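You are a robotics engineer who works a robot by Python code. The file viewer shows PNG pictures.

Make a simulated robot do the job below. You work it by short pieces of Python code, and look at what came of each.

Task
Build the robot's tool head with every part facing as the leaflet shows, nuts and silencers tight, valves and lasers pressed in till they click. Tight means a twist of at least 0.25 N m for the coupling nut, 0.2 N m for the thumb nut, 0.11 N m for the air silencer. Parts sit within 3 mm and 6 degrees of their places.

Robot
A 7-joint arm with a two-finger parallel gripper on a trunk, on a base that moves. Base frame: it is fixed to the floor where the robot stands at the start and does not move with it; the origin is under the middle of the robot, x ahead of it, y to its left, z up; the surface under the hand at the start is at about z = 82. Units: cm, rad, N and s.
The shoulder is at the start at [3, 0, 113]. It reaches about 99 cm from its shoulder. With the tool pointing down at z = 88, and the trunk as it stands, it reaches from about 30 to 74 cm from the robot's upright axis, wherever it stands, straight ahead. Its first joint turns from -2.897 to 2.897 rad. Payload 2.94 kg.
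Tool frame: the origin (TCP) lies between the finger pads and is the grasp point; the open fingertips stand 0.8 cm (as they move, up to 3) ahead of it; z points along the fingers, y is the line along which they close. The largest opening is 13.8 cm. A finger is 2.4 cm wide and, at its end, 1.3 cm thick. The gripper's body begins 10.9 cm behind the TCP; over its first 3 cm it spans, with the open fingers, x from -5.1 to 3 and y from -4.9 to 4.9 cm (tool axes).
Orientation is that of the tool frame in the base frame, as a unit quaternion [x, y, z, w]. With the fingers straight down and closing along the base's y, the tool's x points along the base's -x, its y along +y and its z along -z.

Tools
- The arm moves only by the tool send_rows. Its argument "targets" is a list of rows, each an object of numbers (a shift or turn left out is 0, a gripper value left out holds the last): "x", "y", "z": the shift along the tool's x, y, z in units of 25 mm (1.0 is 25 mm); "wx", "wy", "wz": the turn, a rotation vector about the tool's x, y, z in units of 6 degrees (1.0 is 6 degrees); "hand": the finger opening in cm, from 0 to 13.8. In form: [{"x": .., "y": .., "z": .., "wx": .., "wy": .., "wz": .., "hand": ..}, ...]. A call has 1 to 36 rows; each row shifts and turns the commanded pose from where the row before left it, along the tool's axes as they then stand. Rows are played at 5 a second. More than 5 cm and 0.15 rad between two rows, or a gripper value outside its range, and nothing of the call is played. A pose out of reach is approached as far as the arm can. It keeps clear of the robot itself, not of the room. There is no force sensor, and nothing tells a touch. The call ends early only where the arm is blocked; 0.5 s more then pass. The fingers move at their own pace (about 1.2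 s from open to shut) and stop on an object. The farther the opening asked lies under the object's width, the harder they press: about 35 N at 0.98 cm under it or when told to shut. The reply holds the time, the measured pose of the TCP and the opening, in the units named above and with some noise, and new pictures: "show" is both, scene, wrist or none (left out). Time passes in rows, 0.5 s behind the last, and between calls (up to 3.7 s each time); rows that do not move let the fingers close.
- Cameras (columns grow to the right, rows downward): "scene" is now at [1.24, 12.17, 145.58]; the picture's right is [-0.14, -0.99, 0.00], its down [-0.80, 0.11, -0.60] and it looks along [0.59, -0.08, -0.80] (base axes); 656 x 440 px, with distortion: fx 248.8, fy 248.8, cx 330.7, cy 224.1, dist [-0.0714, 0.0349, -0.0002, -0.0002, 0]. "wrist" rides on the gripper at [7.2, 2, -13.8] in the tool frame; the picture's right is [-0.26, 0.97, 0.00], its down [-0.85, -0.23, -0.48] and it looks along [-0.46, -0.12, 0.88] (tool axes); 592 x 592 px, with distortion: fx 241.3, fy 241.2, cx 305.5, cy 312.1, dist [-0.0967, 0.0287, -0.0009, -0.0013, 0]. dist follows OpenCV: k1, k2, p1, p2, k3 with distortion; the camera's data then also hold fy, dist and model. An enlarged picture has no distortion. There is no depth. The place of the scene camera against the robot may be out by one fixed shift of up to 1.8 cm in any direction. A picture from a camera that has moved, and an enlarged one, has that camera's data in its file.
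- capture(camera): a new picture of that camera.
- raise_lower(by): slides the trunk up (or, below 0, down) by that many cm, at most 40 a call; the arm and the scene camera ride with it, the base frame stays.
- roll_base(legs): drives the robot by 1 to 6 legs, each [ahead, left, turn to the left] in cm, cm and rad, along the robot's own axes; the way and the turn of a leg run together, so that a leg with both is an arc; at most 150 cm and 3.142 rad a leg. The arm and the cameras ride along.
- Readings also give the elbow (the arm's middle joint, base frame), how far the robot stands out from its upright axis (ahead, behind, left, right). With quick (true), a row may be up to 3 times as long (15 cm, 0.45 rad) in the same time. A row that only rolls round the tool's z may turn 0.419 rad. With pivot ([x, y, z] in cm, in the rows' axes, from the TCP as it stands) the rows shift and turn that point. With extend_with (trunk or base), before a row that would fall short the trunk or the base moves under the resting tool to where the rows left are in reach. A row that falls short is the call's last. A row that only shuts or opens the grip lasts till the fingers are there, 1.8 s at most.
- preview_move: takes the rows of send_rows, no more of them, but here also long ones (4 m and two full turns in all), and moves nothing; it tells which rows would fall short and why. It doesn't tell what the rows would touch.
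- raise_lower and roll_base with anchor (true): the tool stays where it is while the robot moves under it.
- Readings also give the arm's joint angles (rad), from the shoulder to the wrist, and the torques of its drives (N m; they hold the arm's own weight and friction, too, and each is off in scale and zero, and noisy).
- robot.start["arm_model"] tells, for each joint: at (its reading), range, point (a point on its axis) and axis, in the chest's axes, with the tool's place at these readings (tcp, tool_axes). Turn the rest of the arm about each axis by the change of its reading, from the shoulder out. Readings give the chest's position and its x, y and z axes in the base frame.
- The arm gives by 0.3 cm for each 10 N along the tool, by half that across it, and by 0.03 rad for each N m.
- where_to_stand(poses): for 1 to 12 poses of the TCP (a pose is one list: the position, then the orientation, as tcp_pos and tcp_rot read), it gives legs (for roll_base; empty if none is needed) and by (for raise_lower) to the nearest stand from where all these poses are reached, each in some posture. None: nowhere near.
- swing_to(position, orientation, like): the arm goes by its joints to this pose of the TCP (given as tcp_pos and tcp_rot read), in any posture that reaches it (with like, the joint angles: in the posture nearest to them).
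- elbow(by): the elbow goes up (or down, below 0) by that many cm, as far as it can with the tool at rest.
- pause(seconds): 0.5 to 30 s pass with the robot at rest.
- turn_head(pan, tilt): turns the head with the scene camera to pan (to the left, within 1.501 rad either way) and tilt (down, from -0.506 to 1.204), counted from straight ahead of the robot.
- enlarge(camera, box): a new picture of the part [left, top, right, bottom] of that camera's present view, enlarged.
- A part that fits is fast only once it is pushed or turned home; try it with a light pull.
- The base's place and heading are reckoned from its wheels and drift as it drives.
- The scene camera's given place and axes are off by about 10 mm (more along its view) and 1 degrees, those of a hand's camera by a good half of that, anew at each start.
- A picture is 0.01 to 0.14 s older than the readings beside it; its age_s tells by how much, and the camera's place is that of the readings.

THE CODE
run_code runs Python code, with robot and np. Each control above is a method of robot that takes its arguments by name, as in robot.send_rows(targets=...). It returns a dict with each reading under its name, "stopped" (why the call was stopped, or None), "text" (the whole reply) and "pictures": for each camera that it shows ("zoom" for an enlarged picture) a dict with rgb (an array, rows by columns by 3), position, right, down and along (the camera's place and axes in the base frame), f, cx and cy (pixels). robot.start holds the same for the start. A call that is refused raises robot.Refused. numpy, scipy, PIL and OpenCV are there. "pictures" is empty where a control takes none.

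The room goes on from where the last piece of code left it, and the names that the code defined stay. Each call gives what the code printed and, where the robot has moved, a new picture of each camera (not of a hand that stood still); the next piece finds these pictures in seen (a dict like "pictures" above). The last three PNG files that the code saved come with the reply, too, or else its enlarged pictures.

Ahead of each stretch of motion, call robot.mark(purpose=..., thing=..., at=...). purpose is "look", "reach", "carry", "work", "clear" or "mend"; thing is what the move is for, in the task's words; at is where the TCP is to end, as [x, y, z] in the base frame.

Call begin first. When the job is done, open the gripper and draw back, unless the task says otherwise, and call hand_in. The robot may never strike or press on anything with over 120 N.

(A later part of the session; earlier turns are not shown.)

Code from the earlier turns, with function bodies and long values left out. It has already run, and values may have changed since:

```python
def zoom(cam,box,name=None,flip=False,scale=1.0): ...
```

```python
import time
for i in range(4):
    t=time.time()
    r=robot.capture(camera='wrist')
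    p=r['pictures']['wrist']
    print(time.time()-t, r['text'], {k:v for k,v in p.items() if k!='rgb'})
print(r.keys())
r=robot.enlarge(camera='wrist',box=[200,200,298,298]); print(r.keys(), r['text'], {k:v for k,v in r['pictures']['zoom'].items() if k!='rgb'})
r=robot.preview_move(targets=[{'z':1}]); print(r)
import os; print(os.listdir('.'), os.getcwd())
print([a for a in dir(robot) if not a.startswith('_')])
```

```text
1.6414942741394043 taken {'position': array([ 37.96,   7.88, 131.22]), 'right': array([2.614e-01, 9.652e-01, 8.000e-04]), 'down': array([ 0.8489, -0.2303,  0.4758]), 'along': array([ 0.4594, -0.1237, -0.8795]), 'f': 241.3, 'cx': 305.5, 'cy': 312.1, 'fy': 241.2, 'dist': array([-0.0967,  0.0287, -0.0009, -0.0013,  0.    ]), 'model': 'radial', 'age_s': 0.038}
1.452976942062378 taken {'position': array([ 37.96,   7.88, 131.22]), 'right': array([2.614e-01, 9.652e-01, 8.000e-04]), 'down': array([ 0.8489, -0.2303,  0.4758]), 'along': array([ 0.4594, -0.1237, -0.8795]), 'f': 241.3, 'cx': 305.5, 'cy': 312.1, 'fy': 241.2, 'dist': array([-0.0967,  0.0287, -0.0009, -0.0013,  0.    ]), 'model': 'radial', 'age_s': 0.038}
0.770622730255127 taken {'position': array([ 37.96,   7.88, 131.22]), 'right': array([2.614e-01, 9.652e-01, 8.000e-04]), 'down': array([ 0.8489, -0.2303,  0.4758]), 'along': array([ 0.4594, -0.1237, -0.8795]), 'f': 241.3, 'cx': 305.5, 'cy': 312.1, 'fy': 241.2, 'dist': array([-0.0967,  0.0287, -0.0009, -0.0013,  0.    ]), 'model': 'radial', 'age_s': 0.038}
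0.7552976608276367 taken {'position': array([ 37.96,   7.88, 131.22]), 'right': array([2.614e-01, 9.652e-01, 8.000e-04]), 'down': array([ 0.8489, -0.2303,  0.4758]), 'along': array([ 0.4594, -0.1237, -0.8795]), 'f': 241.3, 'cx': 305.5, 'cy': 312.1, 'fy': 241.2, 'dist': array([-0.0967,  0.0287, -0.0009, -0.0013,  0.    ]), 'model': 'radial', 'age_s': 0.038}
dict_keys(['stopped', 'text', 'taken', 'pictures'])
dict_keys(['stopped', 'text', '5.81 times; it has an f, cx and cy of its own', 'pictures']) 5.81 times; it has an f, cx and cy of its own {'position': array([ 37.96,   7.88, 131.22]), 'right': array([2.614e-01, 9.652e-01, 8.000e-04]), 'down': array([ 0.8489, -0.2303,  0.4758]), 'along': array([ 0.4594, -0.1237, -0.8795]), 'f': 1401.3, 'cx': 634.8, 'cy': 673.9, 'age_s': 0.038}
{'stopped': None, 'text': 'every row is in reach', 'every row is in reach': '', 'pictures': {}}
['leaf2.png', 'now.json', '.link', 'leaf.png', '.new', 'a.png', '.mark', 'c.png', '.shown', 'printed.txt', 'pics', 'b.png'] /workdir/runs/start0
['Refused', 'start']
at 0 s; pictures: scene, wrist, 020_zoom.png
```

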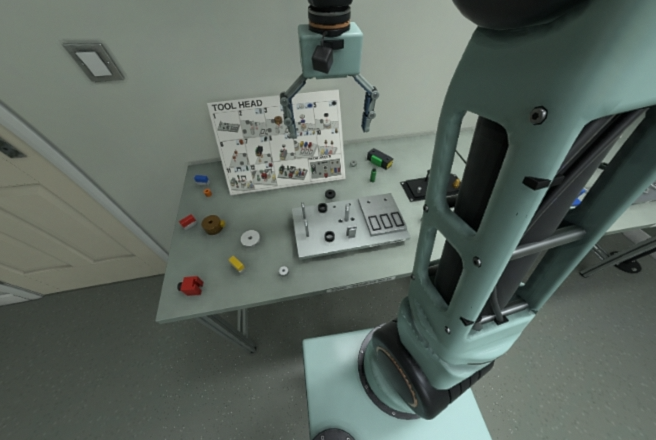

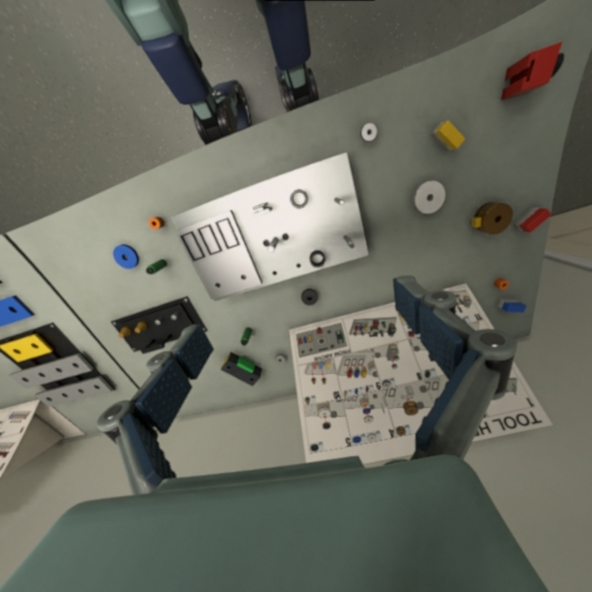

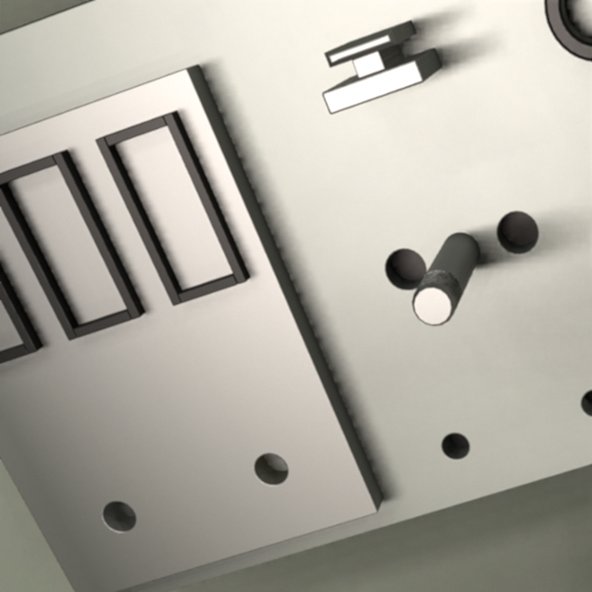

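```python
lib = r'''
import numpy as np, cv2, pickle, time
from PIL import Image
from scipy.spatial.transform import Rotation as Rot
from scipy.optimize import least_squares
from scipy import ndimage as ndi
np.set_printoptions(precision=3,suppress=True,linewidth=160)
def camR(p):
    M=np.array([p['right'],p['down'],p['along']],float).T
    U,_,Vt=np.linalg.svd(M); return U@Vt
def campose(sh,cal=None):
    c=(cal or CAL)[sh['cam']]
    R0=sh['R0']; R=R0@Rot.from_rotvec(c[3:6]).as_matrix()
    return sh['p0']+R0@c[:3],R
def tocam(sh,P,cal=None):
    p,R=campose(sh,cal); Q=(np.asarray(P,float)-p)@R
    return Q[...,:2]/Q[...,2:3]
def nray(sh,n,cal=None):
    p,R=campose(sh,cal); d=R@np.array([n[0],n[1],1.0]); return p,d/np.linalg.norm(d)
def onz(sh,n,z,cal=None):
    p,d=nray(sh,n,cal); return p+d*(z-p[2])/d[2]
def rawpix(cam,n):
    K=INTR[cam]; x,y=n[...,0],n[...,1]; r2=x*x+y*y; k1,k2,p1,p2,_=K['dist']
    s=1+k1*r2+k2*r2*r2
    return np.stack([K['f']*(x*s+2*p1*x*y+p2*(r2+2*x*x))+K['cx'],K['fy']*(y*s+p1*(r2+2*y*y)+2*p2*x*y)+K['cy']],-1)
def unpix(cam,uv):
    K=INTR[cam]; M=np.array([[K['f'],0,K['cx']],[0,K['fy'],K['cy']],[0,0,1]])
    return cv2.undistortPointsIter(np.array(uv,float).reshape(-1,1,2),M,np.array(K['dist']),None,None,(3,100,1e-9)).reshape(-1,2).squeeze()
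def samplen(sh,n):
    shp=n.shape[:-1]; n2=n.reshape(-1,2); out=np.zeros((len(n2),3),np.float32); best=np.full(len(n2),-1.0)
    tiles=([sh['raw']] if sh.get('raw') is not None else [])+sh['tiles']
    for t in tiles:
        H,W=t['rgb'].shape[:2]
        if 'dist' in t: uv=rawpix(sh['cam'],n2); u,v=uv[:,0],uv[:,1]
        else: u=n2[:,0]*t['f']+t['cx']; v=n2[:,1]*t['f']+t['cy']
        m=np.minimum(np.minimum(u,W-1-u),np.minimum(v,H-1-v))
        sc=np.where(m>=0,t['f']*(0.5+0.5*np.minimum(m,30)/30)+m*0.01,-2)
        k=sc>best
        if k.any():
            for c in range(3): out[k,c]=ndi.map_coordinates(t['rgb'][...,c].astype(np.float32),[v[k],u[k]],order=1)
            best[k]=sc[k]
    return out.reshape(shp+(3,))
def sample(sh,P): return samplen(sh,tocam(sh,P))
def ortho(sh,c,half=3,px=900,grid=1.0,marks=(),gain=1.0,gamma=1.0,half_y=None):
    """top view on plane z=c[2]; up = +x, left = +y"""
    hy=half_y or half; W=int(px); H=int(px*half/hy); s=W/(2*hy)
    X=c[0]+half-(np.arange(H)+.5)/s; Y=c[1]+hy-(np.arange(W)+.5)/s
    P=np.stack([np.repeat(X[:,None],W,1),np.repeat(Y[None],H,0),np.full((H,W),c[2])],-1)
    im=sample(sh,P); im=np.clip(255*(im*gain/255)**gamma,0,255).astype(np.uint8).copy()
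    def px_(x,y): return (c[1]+hy-y)*s-.5,(c[0]+half-x)*s-.5
    if grid:
        for x in np.arange(np.ceil((c[0]-half)/grid)*grid,c[0]+half,grid):
            v=int(round(px_(x,0)[1])); cv2.line(im,(0,v),(12,v),(255,255,0),1); cv2.putText(im,'%g'%round(x,2),(14,v+4),0,.4,(255,255,0),1,cv2.LINE_AA)
            for y in np.arange(np.ceil((c[1]-hy)/grid)*grid,c[1]+hy,grid):
                u=int(round(px_(0,y)[0])); cv2.circle(im,(u,v),1,(255,255,0),-1)
        for y in np.arange(np.ceil((c[1]-hy)/grid)*grid,c[1]+hy,grid):
            u=int(round(px_(0,y)[0])); cv2.line(im,(u,0),(u,12),(255,255,0),1); cv2.putText(im,'%g'%round(y,2),(u-10,24),0,.4,(255,255,0),1,cv2.LINE_AA)
    for m in marks:
        m=np.atleast_2d(np.array(m,float)); q=np.array([onz(sh,n,c[2]) for n in tocam(sh,m)]); uv=np.array([px_(a[0],a[1]) for a in q])
        if len(uv)==1: cv2.drawMarker(im,tuple(int(round(a)) for a in uv[0]),(255,0,255),0,14,1)
        else: cv2.polylines(im,[np.round(uv*16).astype(np.int32)],False,(255,0,255),1,cv2.LINE_AA,4)
    return im
def circ(c,r,n=48,a0=0,a1=2*np.pi):
    a=np.linspace(a0,a1,n); return np.array(c,float)+r*np.stack([np.cos(a),np.sin(a),0*a],-1)
def save(name,*ims,cols=None):
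    if len(ims)>1:
        cols=cols or len(ims); H=max(i.shape[0] for i in ims); W=max(i.shape[1] for i in ims)
        out=np.zeros((H*((len(ims)+cols-1)//cols),W*cols,3),np.uint8)
        for k,i in enumerate(ims): out[(k//cols)*H:(k//cols)*H+i.shape[0],(k%cols)*W:(k%cols)*W+i.shape[1]]=i
    else: out=ims[0]
    Image.fromarray(np.ascontiguousarray(out)).save(name)
def tri(obs,cal=None):
    A=np.zeros((3,3)); b=np.zeros(3); rs=[nray(sh,n,cal) for sh,n in obs]
    for p,d in rs: M=np.eye(3)-np.outer(d,d); A+=M; b+=M@p
    X=np.linalg.solve(A,b); return X,[float(np.linalg.norm(np.cross(X-p,d))) for p,d in rs]
'''
open('lib.py','w').write(lib); exec(lib)
CAL={'wrist':np.zeros(6),'scene':np.zeros(6)}
INTR={c:{k:robot.start['pictures'][c][k] for k in ('f','fy','cx','cy','dist')} for c in ('scene','wrist')}
print(INTR)
SH={}
LAST=dict(robot.start)
def newshot(name,cam,raw=None):
    if raw is None: raw=robot.capture(camera=cam)['pictures'][cam]
    sh={'name':name,'cam':cam,'raw':raw,'tiles':[],'p0':np.array(raw['position'],float),'R0':camR(raw),'read':{k:v for k,v in LAST.items() if k not in('pictures','text')}}
    SH[name]=sh; return sh
def addbox(sh,box):
    z=robot.enlarge(camera=sh['cam'],box=[int(round(b)) for b in box])['pictures']['zoom']; sh['tiles'].append(z); return z
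def addat(sh,P,w=None):
    W,H=(592,592) if sh['cam']=='wrist' else (656,440)
    w=w or (100 if sh['cam']=='wrist' else 111); h=w*H/W
    u,v=rawpix(sh['cam'],tocam(sh,P))
    l=min(max(u-w/2,0),W-w); t=min(max(v-h/2,0),H-h)
    return addbox(sh,[l,t,l+w,t+h])
w0=newshot('w0','wrist'); s0=newshot('s0','scene')
for y in (30,120,210,300):
    for x in (100,185,270,355,440,492):
        if y==30 and x<300: continue
        addbox(w0,[x,y,x+100,y+100])
for y in (135,190,245):
    for x in (165,250,335,375):
        if y==245 and x>300: continue
        addbox(s0,[x,y,x+111,y+74])
save('a.png',ortho(w0,[52,5,82],half=25,half_y=42,px=1600,grid=5))
save('b.png',ortho(s0,[52,5,82],half=25,half_y=42,px=1600,grid=5))
```

```text
{'scene': {'f': 248.8, 'fy': 248.8, 'cx': 330.7, 'cy': 224.1, 'dist': array([-0.071,  0.035, -0.   , -0.   ,  0.   ])}, 'wrist': {'f': 241.3, 'fy': 241.2, 'cx': 305.5, 'cy': 312.1, 'dist': array([-0.097,  0.029, -0.001, -0.001,  0.   ])}}
at 0 s; pictures: a.png, b.png
```

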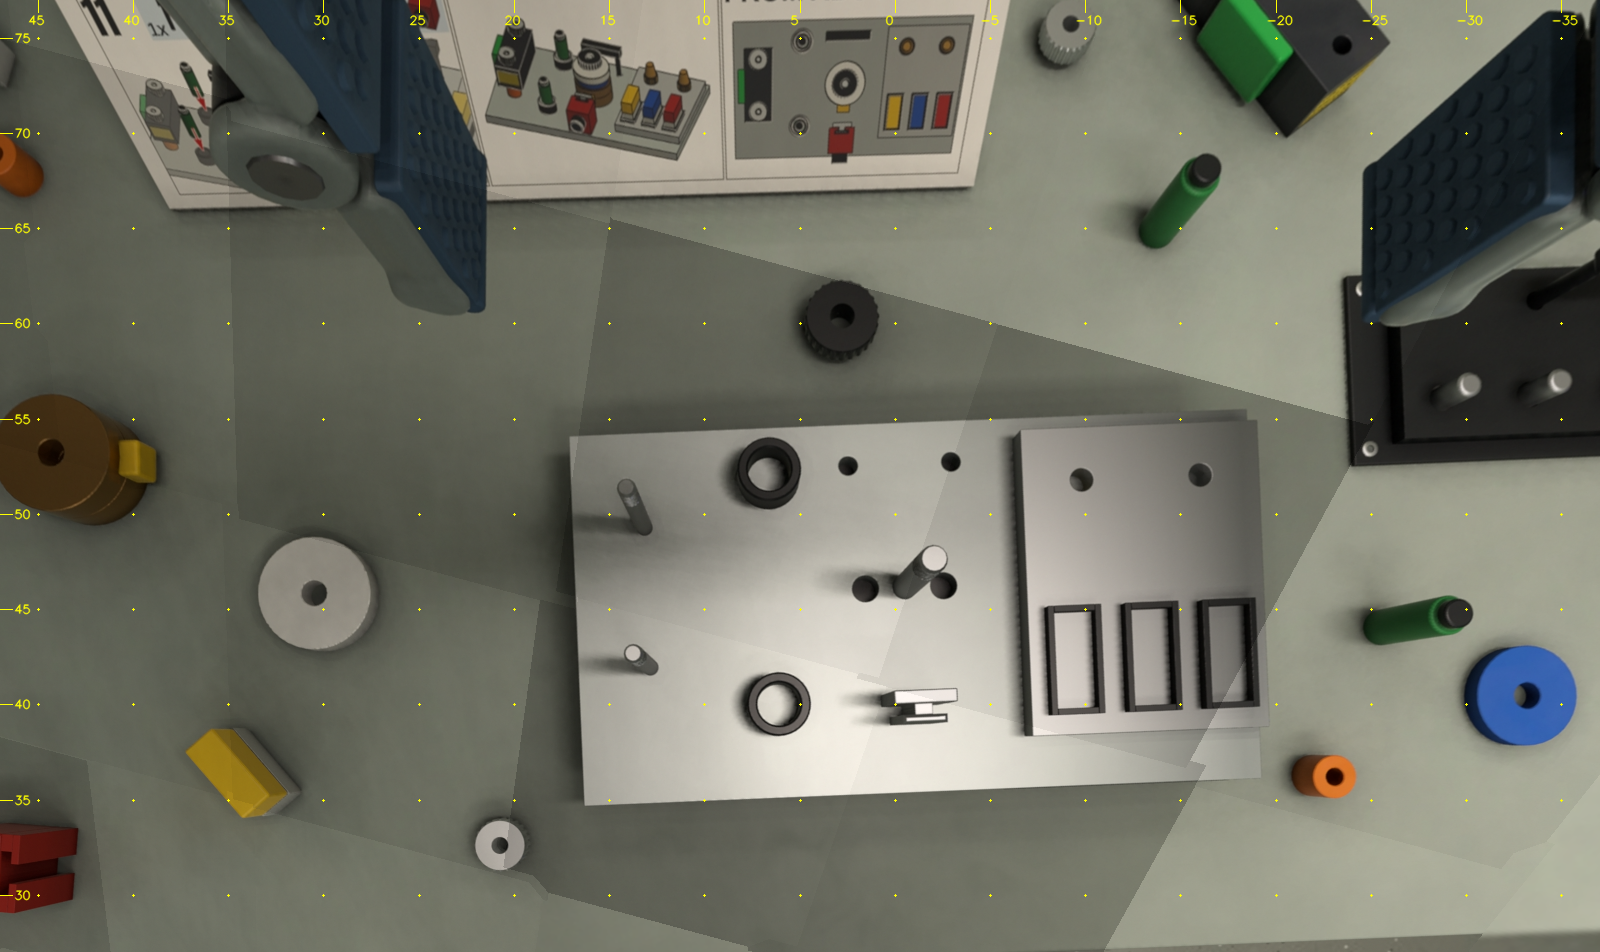

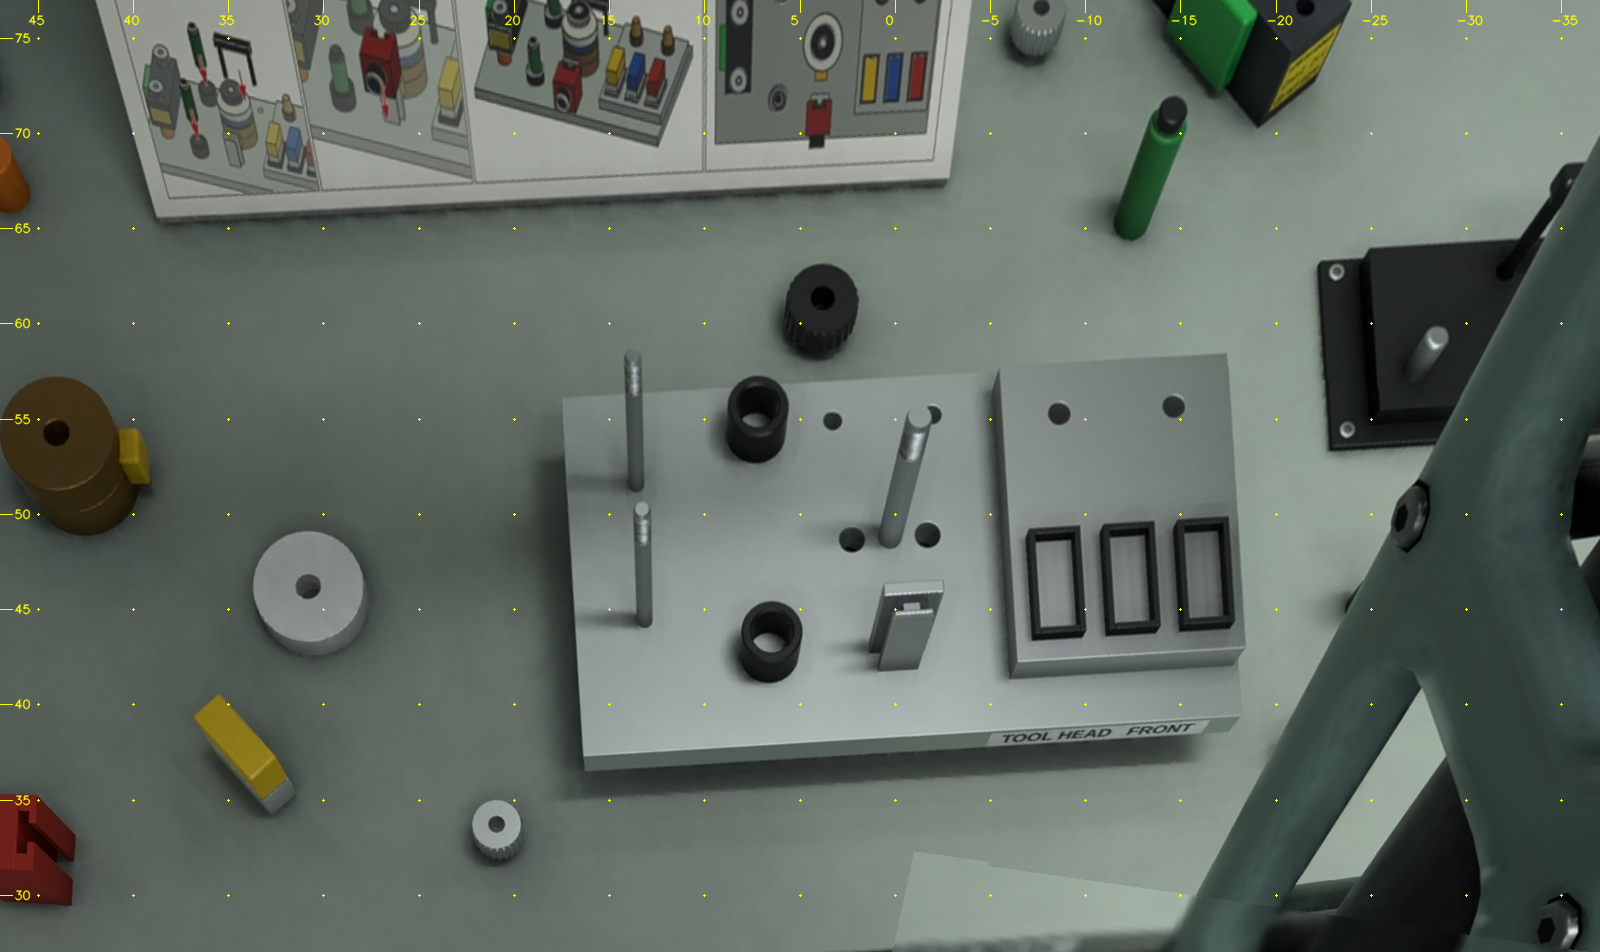

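```python
lib2 = r'''
def gray(a): return a@np.array([.3,.59,.11])
def fitcirc(sh,c,r,pol=0,w=None,n=72,arc=None,fixr=False,iters=3,chan=None,ret=False):
    """circle on plane z=c[2]; pol=+1: brighter outside. arc=(a0,a1) degrees in base xy"""
    c=np.array(c,float); w=w or 0.35*r
    a=np.linspace(0,2*np.pi,n,endpoint=False) if arc is None else np.radians(np.concatenate([np.linspace(q[0],q[1],max(5,int(n*abs(q[1]-q[0])/360))) for q in np.atleast_2d(arc)]))
    U=np.stack([np.cos(a),np.sin(a),0*a],-1)
    for it in range(iters):
        ww=w if it==0 else max(w*0.6**it,min(w,0.06)); t=np.linspace(-ww*1.3,ww*1.3,79)
        S=sample(sh,c+U[:,None]*(r+t)[None,:,None])
        sig=max(1.0,0.012/(t[1]-t[0]))
        if pol==0 and chan is None: G=np.linalg.norm(ndi.gaussian_filter1d(S,sig,axis=1,order=1),axis=-1)
        else:
            g=gray(S) if chan is None else S@np.array(chan,float); G=ndi.gaussian_filter1d(g,sig,axis=1,order=1); G=G*pol if pol else abs(G)
        G=G*(abs(t)<=ww*1.05); k=np.clip(G.argmax(1),1,len(t)-2); i=np.arange(len(a))
        y0,y1,y2=G[i,k-1],G[i,k],G[i,k+1]; den=y0-2*y1+y2; d=np.where(den<0,0.5*(y0-y2)/np.minimum(den,-1e-9),0)
        rr=r+t[k]+np.clip(d,-1,1)*(t[1]-t[0]); pts=c+U*rr[:,None]; wt=np.sqrt(np.clip(y1/max(np.median(y1),1e-6),0,1))
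        f=lambda p:(np.hypot(pts[:,0]-p[0],pts[:,1]-p[1])-(r if fixr else p[2]))*wt
        s=least_squares(f,[c[0],c[1],r],loss='cauchy',f_scale=max(0.008,ww*0.08)); c[:2]=s.x[:2]
        if not fixr: r=s.x[2]
    res=np.median(abs(s.fun))
    return (c,r,res,pts) if ret else (c,r,res)
def fitline(sh,A,B,pol=0,w=0.15,n=40,chan=None):
    """edge near segment A-B (same z); pol=+1: brighter on the left of A->B seen from above"""
    A=np.array(A,float);B=np.array(B,float)
    for it in range(2):
        d=(B-A)/np.linalg.norm(B-A); N=np.array([-d[1],d[0],0]); N/=np.linalg.norm(N); s=np.linspace(0,1,n); ww=w*(1,.5)[it]; t=np.linspace(-ww*1.3,ww*1.3,79)
        S=sample(sh,A+(B-A)*s[:,None,None]+N*t[None,:,None]); sig=max(1.0,0.012/(t[1]-t[0]))
        if pol==0 and chan is None: G=np.linalg.norm(ndi.gaussian_filter1d(S,sig,axis=1,order=1),axis=-1)
        else:
            g=gray(S) if chan is None else S@np.array(chan,float); G=ndi.gaussian_filter1d(g,sig,axis=1,order=1); G=G*pol if pol else abs(G)
        G=G*(abs(t)<=ww*1.05); k=np.clip(G.argmax(1),1,len(t)-2); i=np.arange(n)
        y0,y1,y2=G[i,k-1],G[i,k],G[i,k+1]; den=y0-2*y1+y2; dd=np.where(den<0,0.5*(y0-y2)/np.minimum(den,-1e-9),0)
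        o=t[k]+np.clip(dd,-1,1)*(t[1]-t[0])
        q=least_squares(lambda p:p[0]+(p[1]-p[0])*s-o,[np.median(o)]*2,loss='cauchy',f_scale=0.012)
        A=A+N*q.x[0]; B=B+N*q.x[1]
    return A,B,np.median(abs(q.fun))
def isect(L1,L2):
    A,B=L1[:2];C,D=L2[:2]; t=np.linalg.solve(np.array([(B-A)[:2],(C-D)[:2]]).T,(C-A)[:2]); return A+(B-A)*t[0]
def fitpoly(sh,P,pol=0,w=0.15,m=0.12,chan=None):
    P=np.array(P,float); n=len(P); L=[fitline(sh,P[i]+(P[(i+1)%n]-P[i])*m,P[i]+(P[(i+1)%n]-P[i])*(1-m),pol,w,chan=chan) for i in range(n)]
    return np.array([isect(L[i-1],L[i]) for i in range(n)]),[l[2] for l in L]
'''
open('lib2.py','w').write(lib2); exec(lib2)
def o82(u,v): return np.array([77-(v+.5)/19.05,47-(u+.5)/19.05,82])
OBS={}  # (point, shot) -> normalized image coords
feat={ # name: wrist px, scene px, radius, polarity
'dowL':((865,589),(851,540),.68,1),'dowR':((943,586),(927,535),.68,1),
'hoopL':((848,466),(832,421),.52,1),'silL':((1081,480),(1059,413),.6,1),'silR':((1200,475),(1173,406),.6,1),
'white':((314,593),(308,586),.65,1),'tn1':((500,845),(496,824),.42,1),'cnut':((842,315),(822,298),.62,1),'brown':((51,452),(56,432),.66,1),
'ptop':((934,558),(919,418),.58,-1),'p1top':((632,653),(642,509),.36,-1),'scr1':((1370,449),(1347,429),.4,-1),'tn2':((1071,24),(1041,7),.42,1)}
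for k,(a,b,r,pol) in feat.items():
    for sh,uv in ((w0,a),(s0,b)):
        c,rr,res=fitcirc(sh,o82(*uv),r,pol); OBS[k,sh['name']]=tocam(sh,c); print(k,sh['name'],c,round(rr,3),round(res,3))
cor={'cFL':((584.5,805),(583.5,756)),'cBL':((569.5,436.5),(562,398)),'cFR':((1261,777.5),(1241,715.5)),'mBL':((1021,431),(999,368)),'mBR':((1257,420),(1226.5,353.5)),'leafR':((974,186),(947,179)),'leafL':((171,209),(158,216))}
for k,(a,b) in cor.items():
    OBS[k,'w0']=tocam(w0,o82(*a)); OBS[k,'s0']=tocam(s0,o82(*b))
for k in list(feat)+list(cor): print(k,*tri([(w0,OBS[k,'w0']),(s0,OBS[k,'s0'])]))
```

```text
dowL w0 [46.087  1.564 82.   ] 0.704 0.002
dowL s0 [48.664  2.276 82.   ] 0.671 0.006
dowR w0 [46.247 -2.539 82.   ] 0.701 0.003
dowR s0 [48.91  -1.701 82.   ] 0.671 0.007
hoopL w0 [52.537  2.478 82.   ] 0.505 0.005
hoopL s0 [54.894  3.288 82.   ] 0.484 0.006
silL w0 [51.804 -9.777 82.   ] 0.614 0.004
silL s0 [55.274 -8.617 82.   ] 0.579 0.008
silR w0 [ 52.06  -16.002  82.   ] 0.606 0.006
silR s0 [ 55.643 -14.622  82.   ] 0.577 0.012
white w0 [45.86  30.498 82.   ] 0.666 0.003
white s0 [46.21  30.817 82.   ] 0.651 0.006
tn1 w0 [32.612 20.757 82.   ] 0.439 0.002
tn1 s0 [33.721 20.93  82.   ] 0.433 0.004
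cnut w0 [60.418  2.773 82.   ] 0.643 0.005
cnut s0 [61.346  3.801 82.   ] 0.627 0.009
brown w0 [53.228 44.31  82.   ] 0.694 0.009
brown s0 [54.25  44.031 82.   ] 0.67 0.013
ptop w0 [47.677 -2.055 82.   ] 0.638 0.004
ptop s0 [55.139 -1.298 82.   ] 0.588 0.008
p1top w0 [42.705 13.768 82.   ] 0.389 0.002
p1top s0 [50.279 13.297 82.   ] 0.355 0.005
scr1 w0 [ 53.434 -24.937  82.   ] 0.404 0.004
scr1 s0 [ 54.455 -23.745  82.   ] 0.398 0.006
tn2 w0 [75.747 -9.225 82.   ] 0.432 0.006
tn2 s0 [76.627 -7.685 82.   ] 0.423 0.007
dowL [45.363  2.551 86.449] [0.41315578088837857, 0.41315578088838434]
dowR [45.445 -1.109 86.703] [0.4250089491053835, 0.42500894910538334]
hoopL [51.275  3.419 86.301] [0.46648152390838243, 0.46648152390838665]
silL [49.908 -6.966 88.5  ] [0.4516342814518318, 0.4516342814518408]
silR [ 50.    -12.204  88.843] [0.4321530821232946, 0.4321530821232898]
white [45.866 30.537 82.338] [0.18299566640643047, 0.18299566640643863]
tn1 [32.822 20.517 83.645] [0.18841452940619544, 0.1884145294061931]
cnut [59.566  3.509 83.893] [0.5383939376565657, 0.5383939376565658]
brown [52.71  43.071 83.78 ] [0.06669846569160935, 0.06669846569159069]
ptop [45.379  0.72  93.589] [0.4273989010848971, 0.4273989010849029]
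p1top [41.695 12.778 93.022] [0.32946782122894874, 0.3294678212289533]
scr1 [ 52.452 -22.668  84.698] [0.3965228803462569, 0.39652288034625616]
tn2 [72.768 -7.278 85.556] [0.6754458115271436, 0.6754458115271419]
cFL [35.01  15.856 85.916] [0.23397233383280383, 0.23397233383279795]
cBL [53.073 16.832 85.319] [0.3739260725099453, 0.37392607250994614]
cFR [ 36.33  -15.953  87.327] [0.29461334003323325, 0.29461334003322864]
mBL [52.173 -4.229 88.342] [0.5029135200770476, 0.5029135200770478]
mBR [ 52.363 -14.643  89.033] [0.4646002804179953, 0.4646002804179912]
leafR [66.2   -3.085 83.505] [0.682086374371118, 0.6820863743711207]
leafL [66.988 39.127 80.49 ] [0.18705374680161727, 0.18705374680161302]
at 0 s; pictures: none, as the robot has not moved
```

```python
GROUP={'dowL':'plate','dowR':'plate','hoopL':'plate','cFL':'plate','cBL':'plate','cFR':'plate','silL':'man','silR':'man','mBL':'man','mBR':'man','leafR':'leaf','leafL':'leaf'}
def ba0():
    names=sorted({k for k,_ in OBS}); X0=np.array([tri([(SH[s],n) for (kk,s),n in OBS.items() if kk==k])[0] for k in names])
    def f(p):
        cal={'wrist':p[:6],'scene':p[6:12]}; X=p[12:].reshape(-1,3); r=[]
        for (k,s),n in OBS.items(): r+=list((tocam(SH[s],X[names.index(k)],cal)-n)*1400/(1 if k in feat else 2))
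        r+=list(p[:3]/.4)+list(p[3:6]/.006)+list(p[6:9]/1.2)+list(p[9:12]/.012)
        for g in set(GROUP.values()):
            z=np.array([X[names.index(k),2] for k in GROUP if GROUP[k]==g]); r+=list((z-z.mean())/.02)
        r.append((X[names.index('scr1'),2]-82.5)/.5)
        return np.array(r)
    s=least_squares(f,np.r_[np.zeros(12),X0.ravel()]); 
    print(s.cost,s.x[:12]); return {'wrist':s.x[:6],'scene':s.x[6:12]},dict(zip(names,s.x[12:].reshape(-1,3)))
CAL,PT=ba0()
for k,v in PT.items(): print(k,v)
save('a.png',ortho(w0,[54,5,82],half=32,half_y=54,px=1728,grid=5))
save('b.png',ortho(s0,[54,5,82],half=32,half_y=54,px=1728,grid=5))
```

```text
2.0840380153594595 [ 0.029 -0.006  0.098  0.001  0.    -0.004  0.212  0.101 -0.538  0.001  0.008  0.014]
brown [52.025 41.759 85.289]
cBL [52.66  16.299 86.059]
cFL [34.952 15.515 86.058]
cFR [ 36.397 -17.023  86.058]
cnut [59.569  2.994 83.781]
dowL [45.421  2.074 86.059]
dowR [45.583 -1.682 86.059]
hoopL [51.32   2.934 86.059]
leafL [65.38  37.493 82.739]
leafR [66.726 -3.86  82.738]
mBL [52.556 -4.98  87.44 ]
mBR [ 53.107 -15.983  87.44 ]
p1top [41.602 12.389 93.203]
ptop [45.496  0.196 93.129]
scr1 [ 53.351 -24.518  82.574]
silL [50.31  -7.804 87.44 ]
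silR [ 50.559 -13.335  87.44 ]
tn1 [32.77  20.174 83.84 ]
tn2 [74.375 -8.496 83.754]
white [45.539 29.81  83.302]
at 0 s; pictures: a.png, b.png
```

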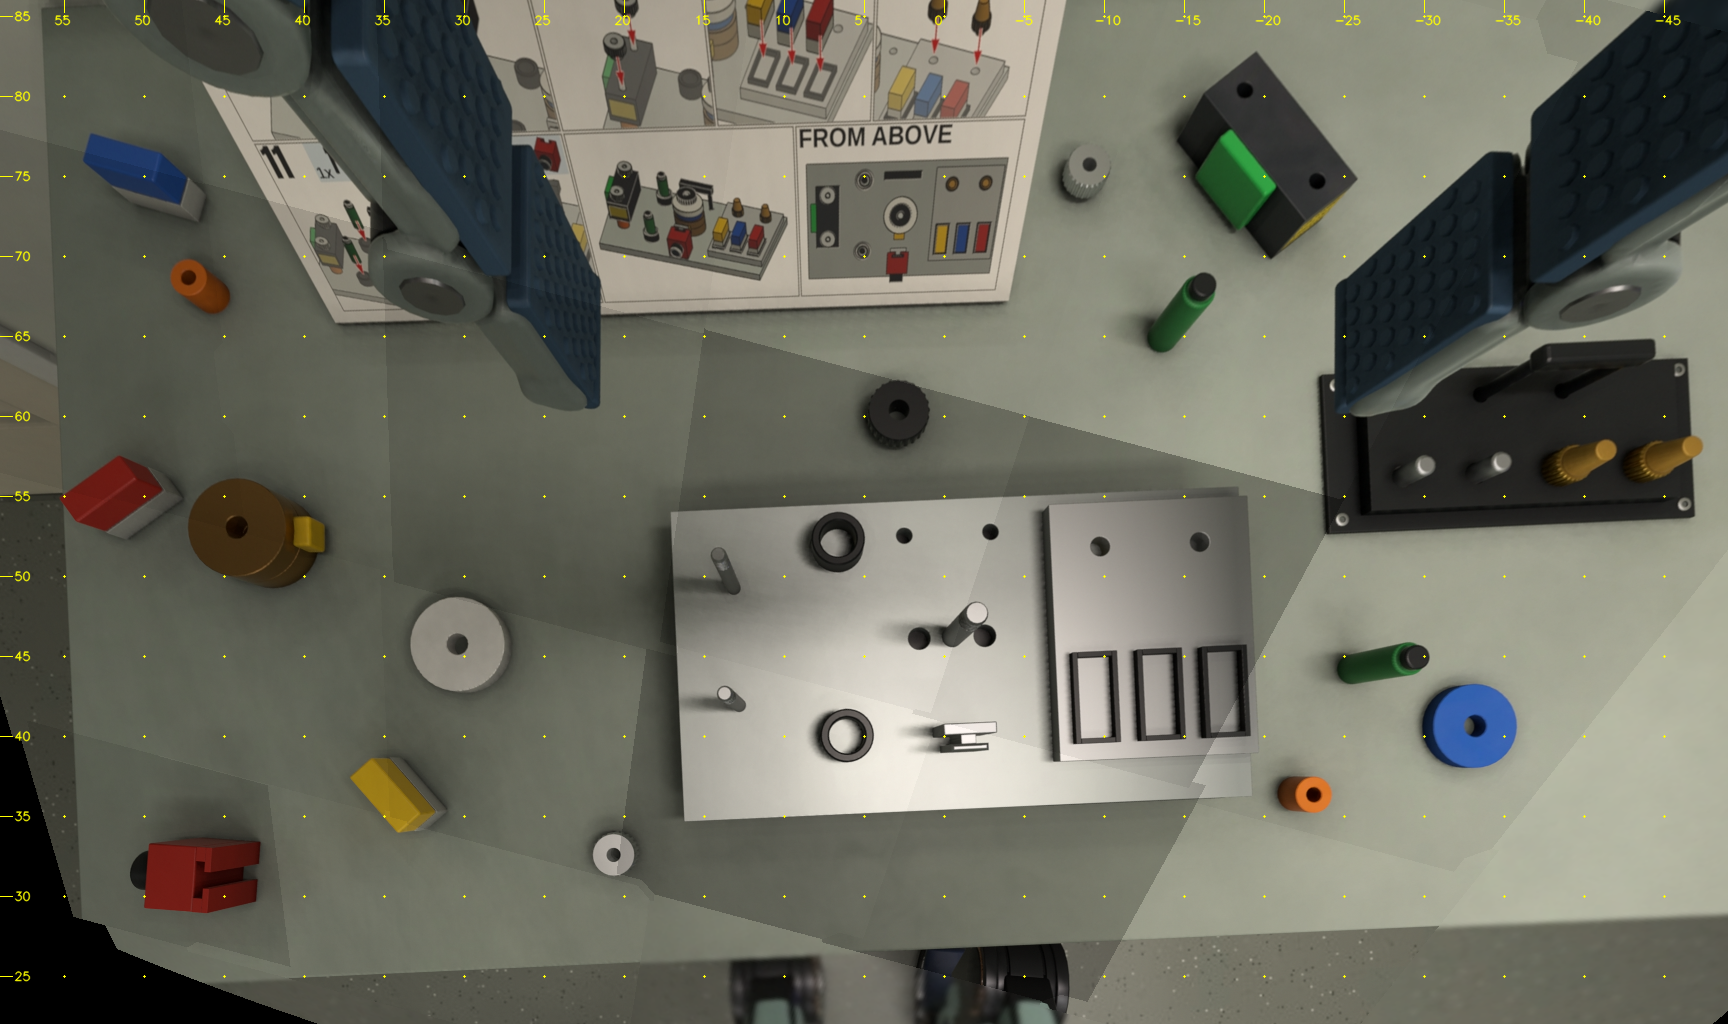

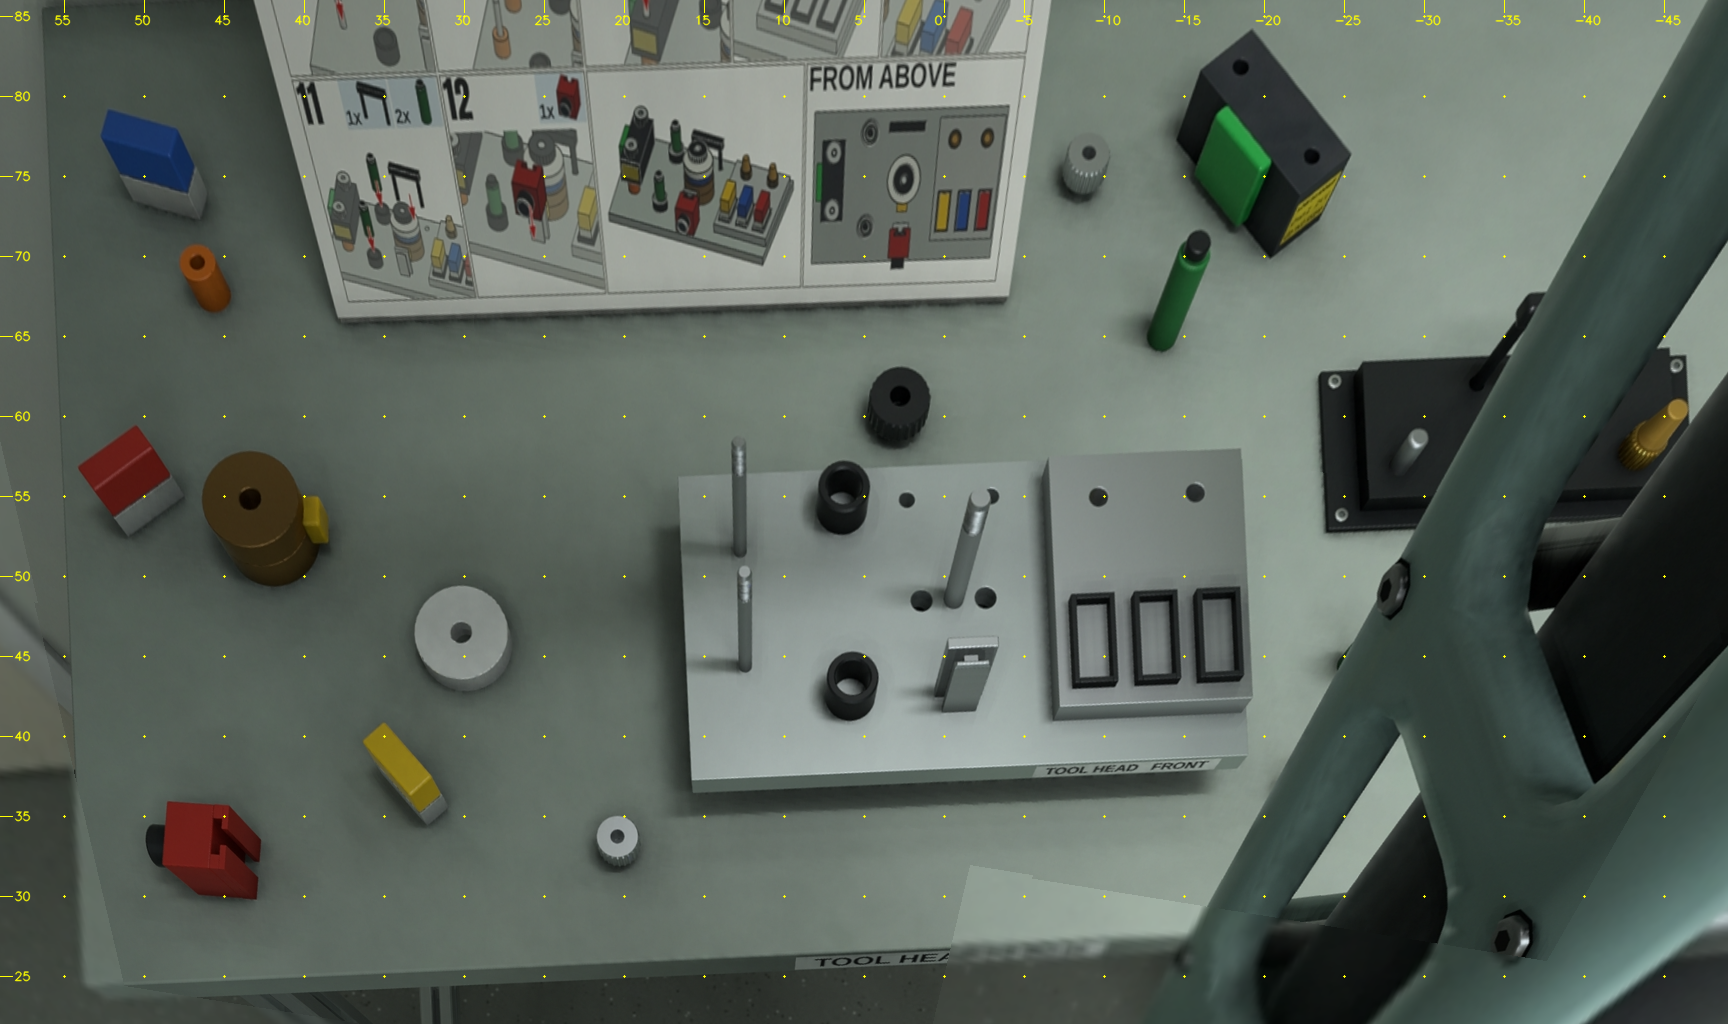

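```python
z=addbox(s0,[245,20,425,140]); save('a.png',cv2.resize(z['rgb'],None,fx=2,fy=2,interpolation=cv2.INTER_CUBIC))
for b in ([270,70,381,144],): addbox(s0,b)
for b in ([380,265,480,365],[130,315,230,415],[420,320,520,420],[85,385,185,485]): addbox(w0,b)
z=addbox(w0,[80,150,530,600-8]); save('b.png',cv2.resize(z['rgb'],None,fx=2,fy=2,interpolation=cv2.INTER_CUBIC))
def crop(sh,P,half=3,px=440,gain=1.0,gamma=1.0,marks=(),up=None):
    """view straight at P, upright"""
    p,R=campose(sh); P=np.array(P,float); d=P-p; d/=np.linalg.norm(d)
    up=np.array([0,0,1.]) if up is None else np.array(up,float)
    rt=np.cross(d,up); rt/=np.linalg.norm(rt); dn=np.cross(d,rt); t=(np.arange(px)+.5)/px*2*half-half
    im=sample(sh,P+rt*t[None,:,None]+dn*t[:,None,None]); im=np.clip(255*(im*gain/255)**gamma,0,255).astype(np.uint8).copy()
    D=np.linalg.norm(P-p)
    for m in marks:
        m=np.atleast_2d(np.array(m,float))-p; q=m*(D/(m@d))[:,None]; uv=np.stack([q@rt,q@dn],-1); uv=(uv+half)/(2*half)*px-.5
        if len(uv)==1: cv2.drawMarker(im,tuple(int(round(a)) for a in uv[0]),(255,0,255),0,14,1)
        else: cv2.polylines(im,[np.round(uv*16).astype(np.int32)],False,(255,0,255),1,cv2.LINE_AA,4)
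    return im
save('c.png',*[crop(s0,P,h,gamma=.7) for P,h in (([74.4,-8.5,83],2.2),([32.8,20.2,83],2.2),([59.6,3,83],2.5),([52,41.8,83.5],4),([31.7,45,84],4.5),([74,48.5,83.5],3.5),([55,50,83.5],3.5),([36.5,33,83.5],3.5),([75,-19,84],6),([55.7,-28,84.5],2.5),([56.2,-41.7,85],2.5),([39.5,0,88.5],3.5))],cols=4)
```

```text
at 0 s; pictures: a.png, b.png, c.png
```

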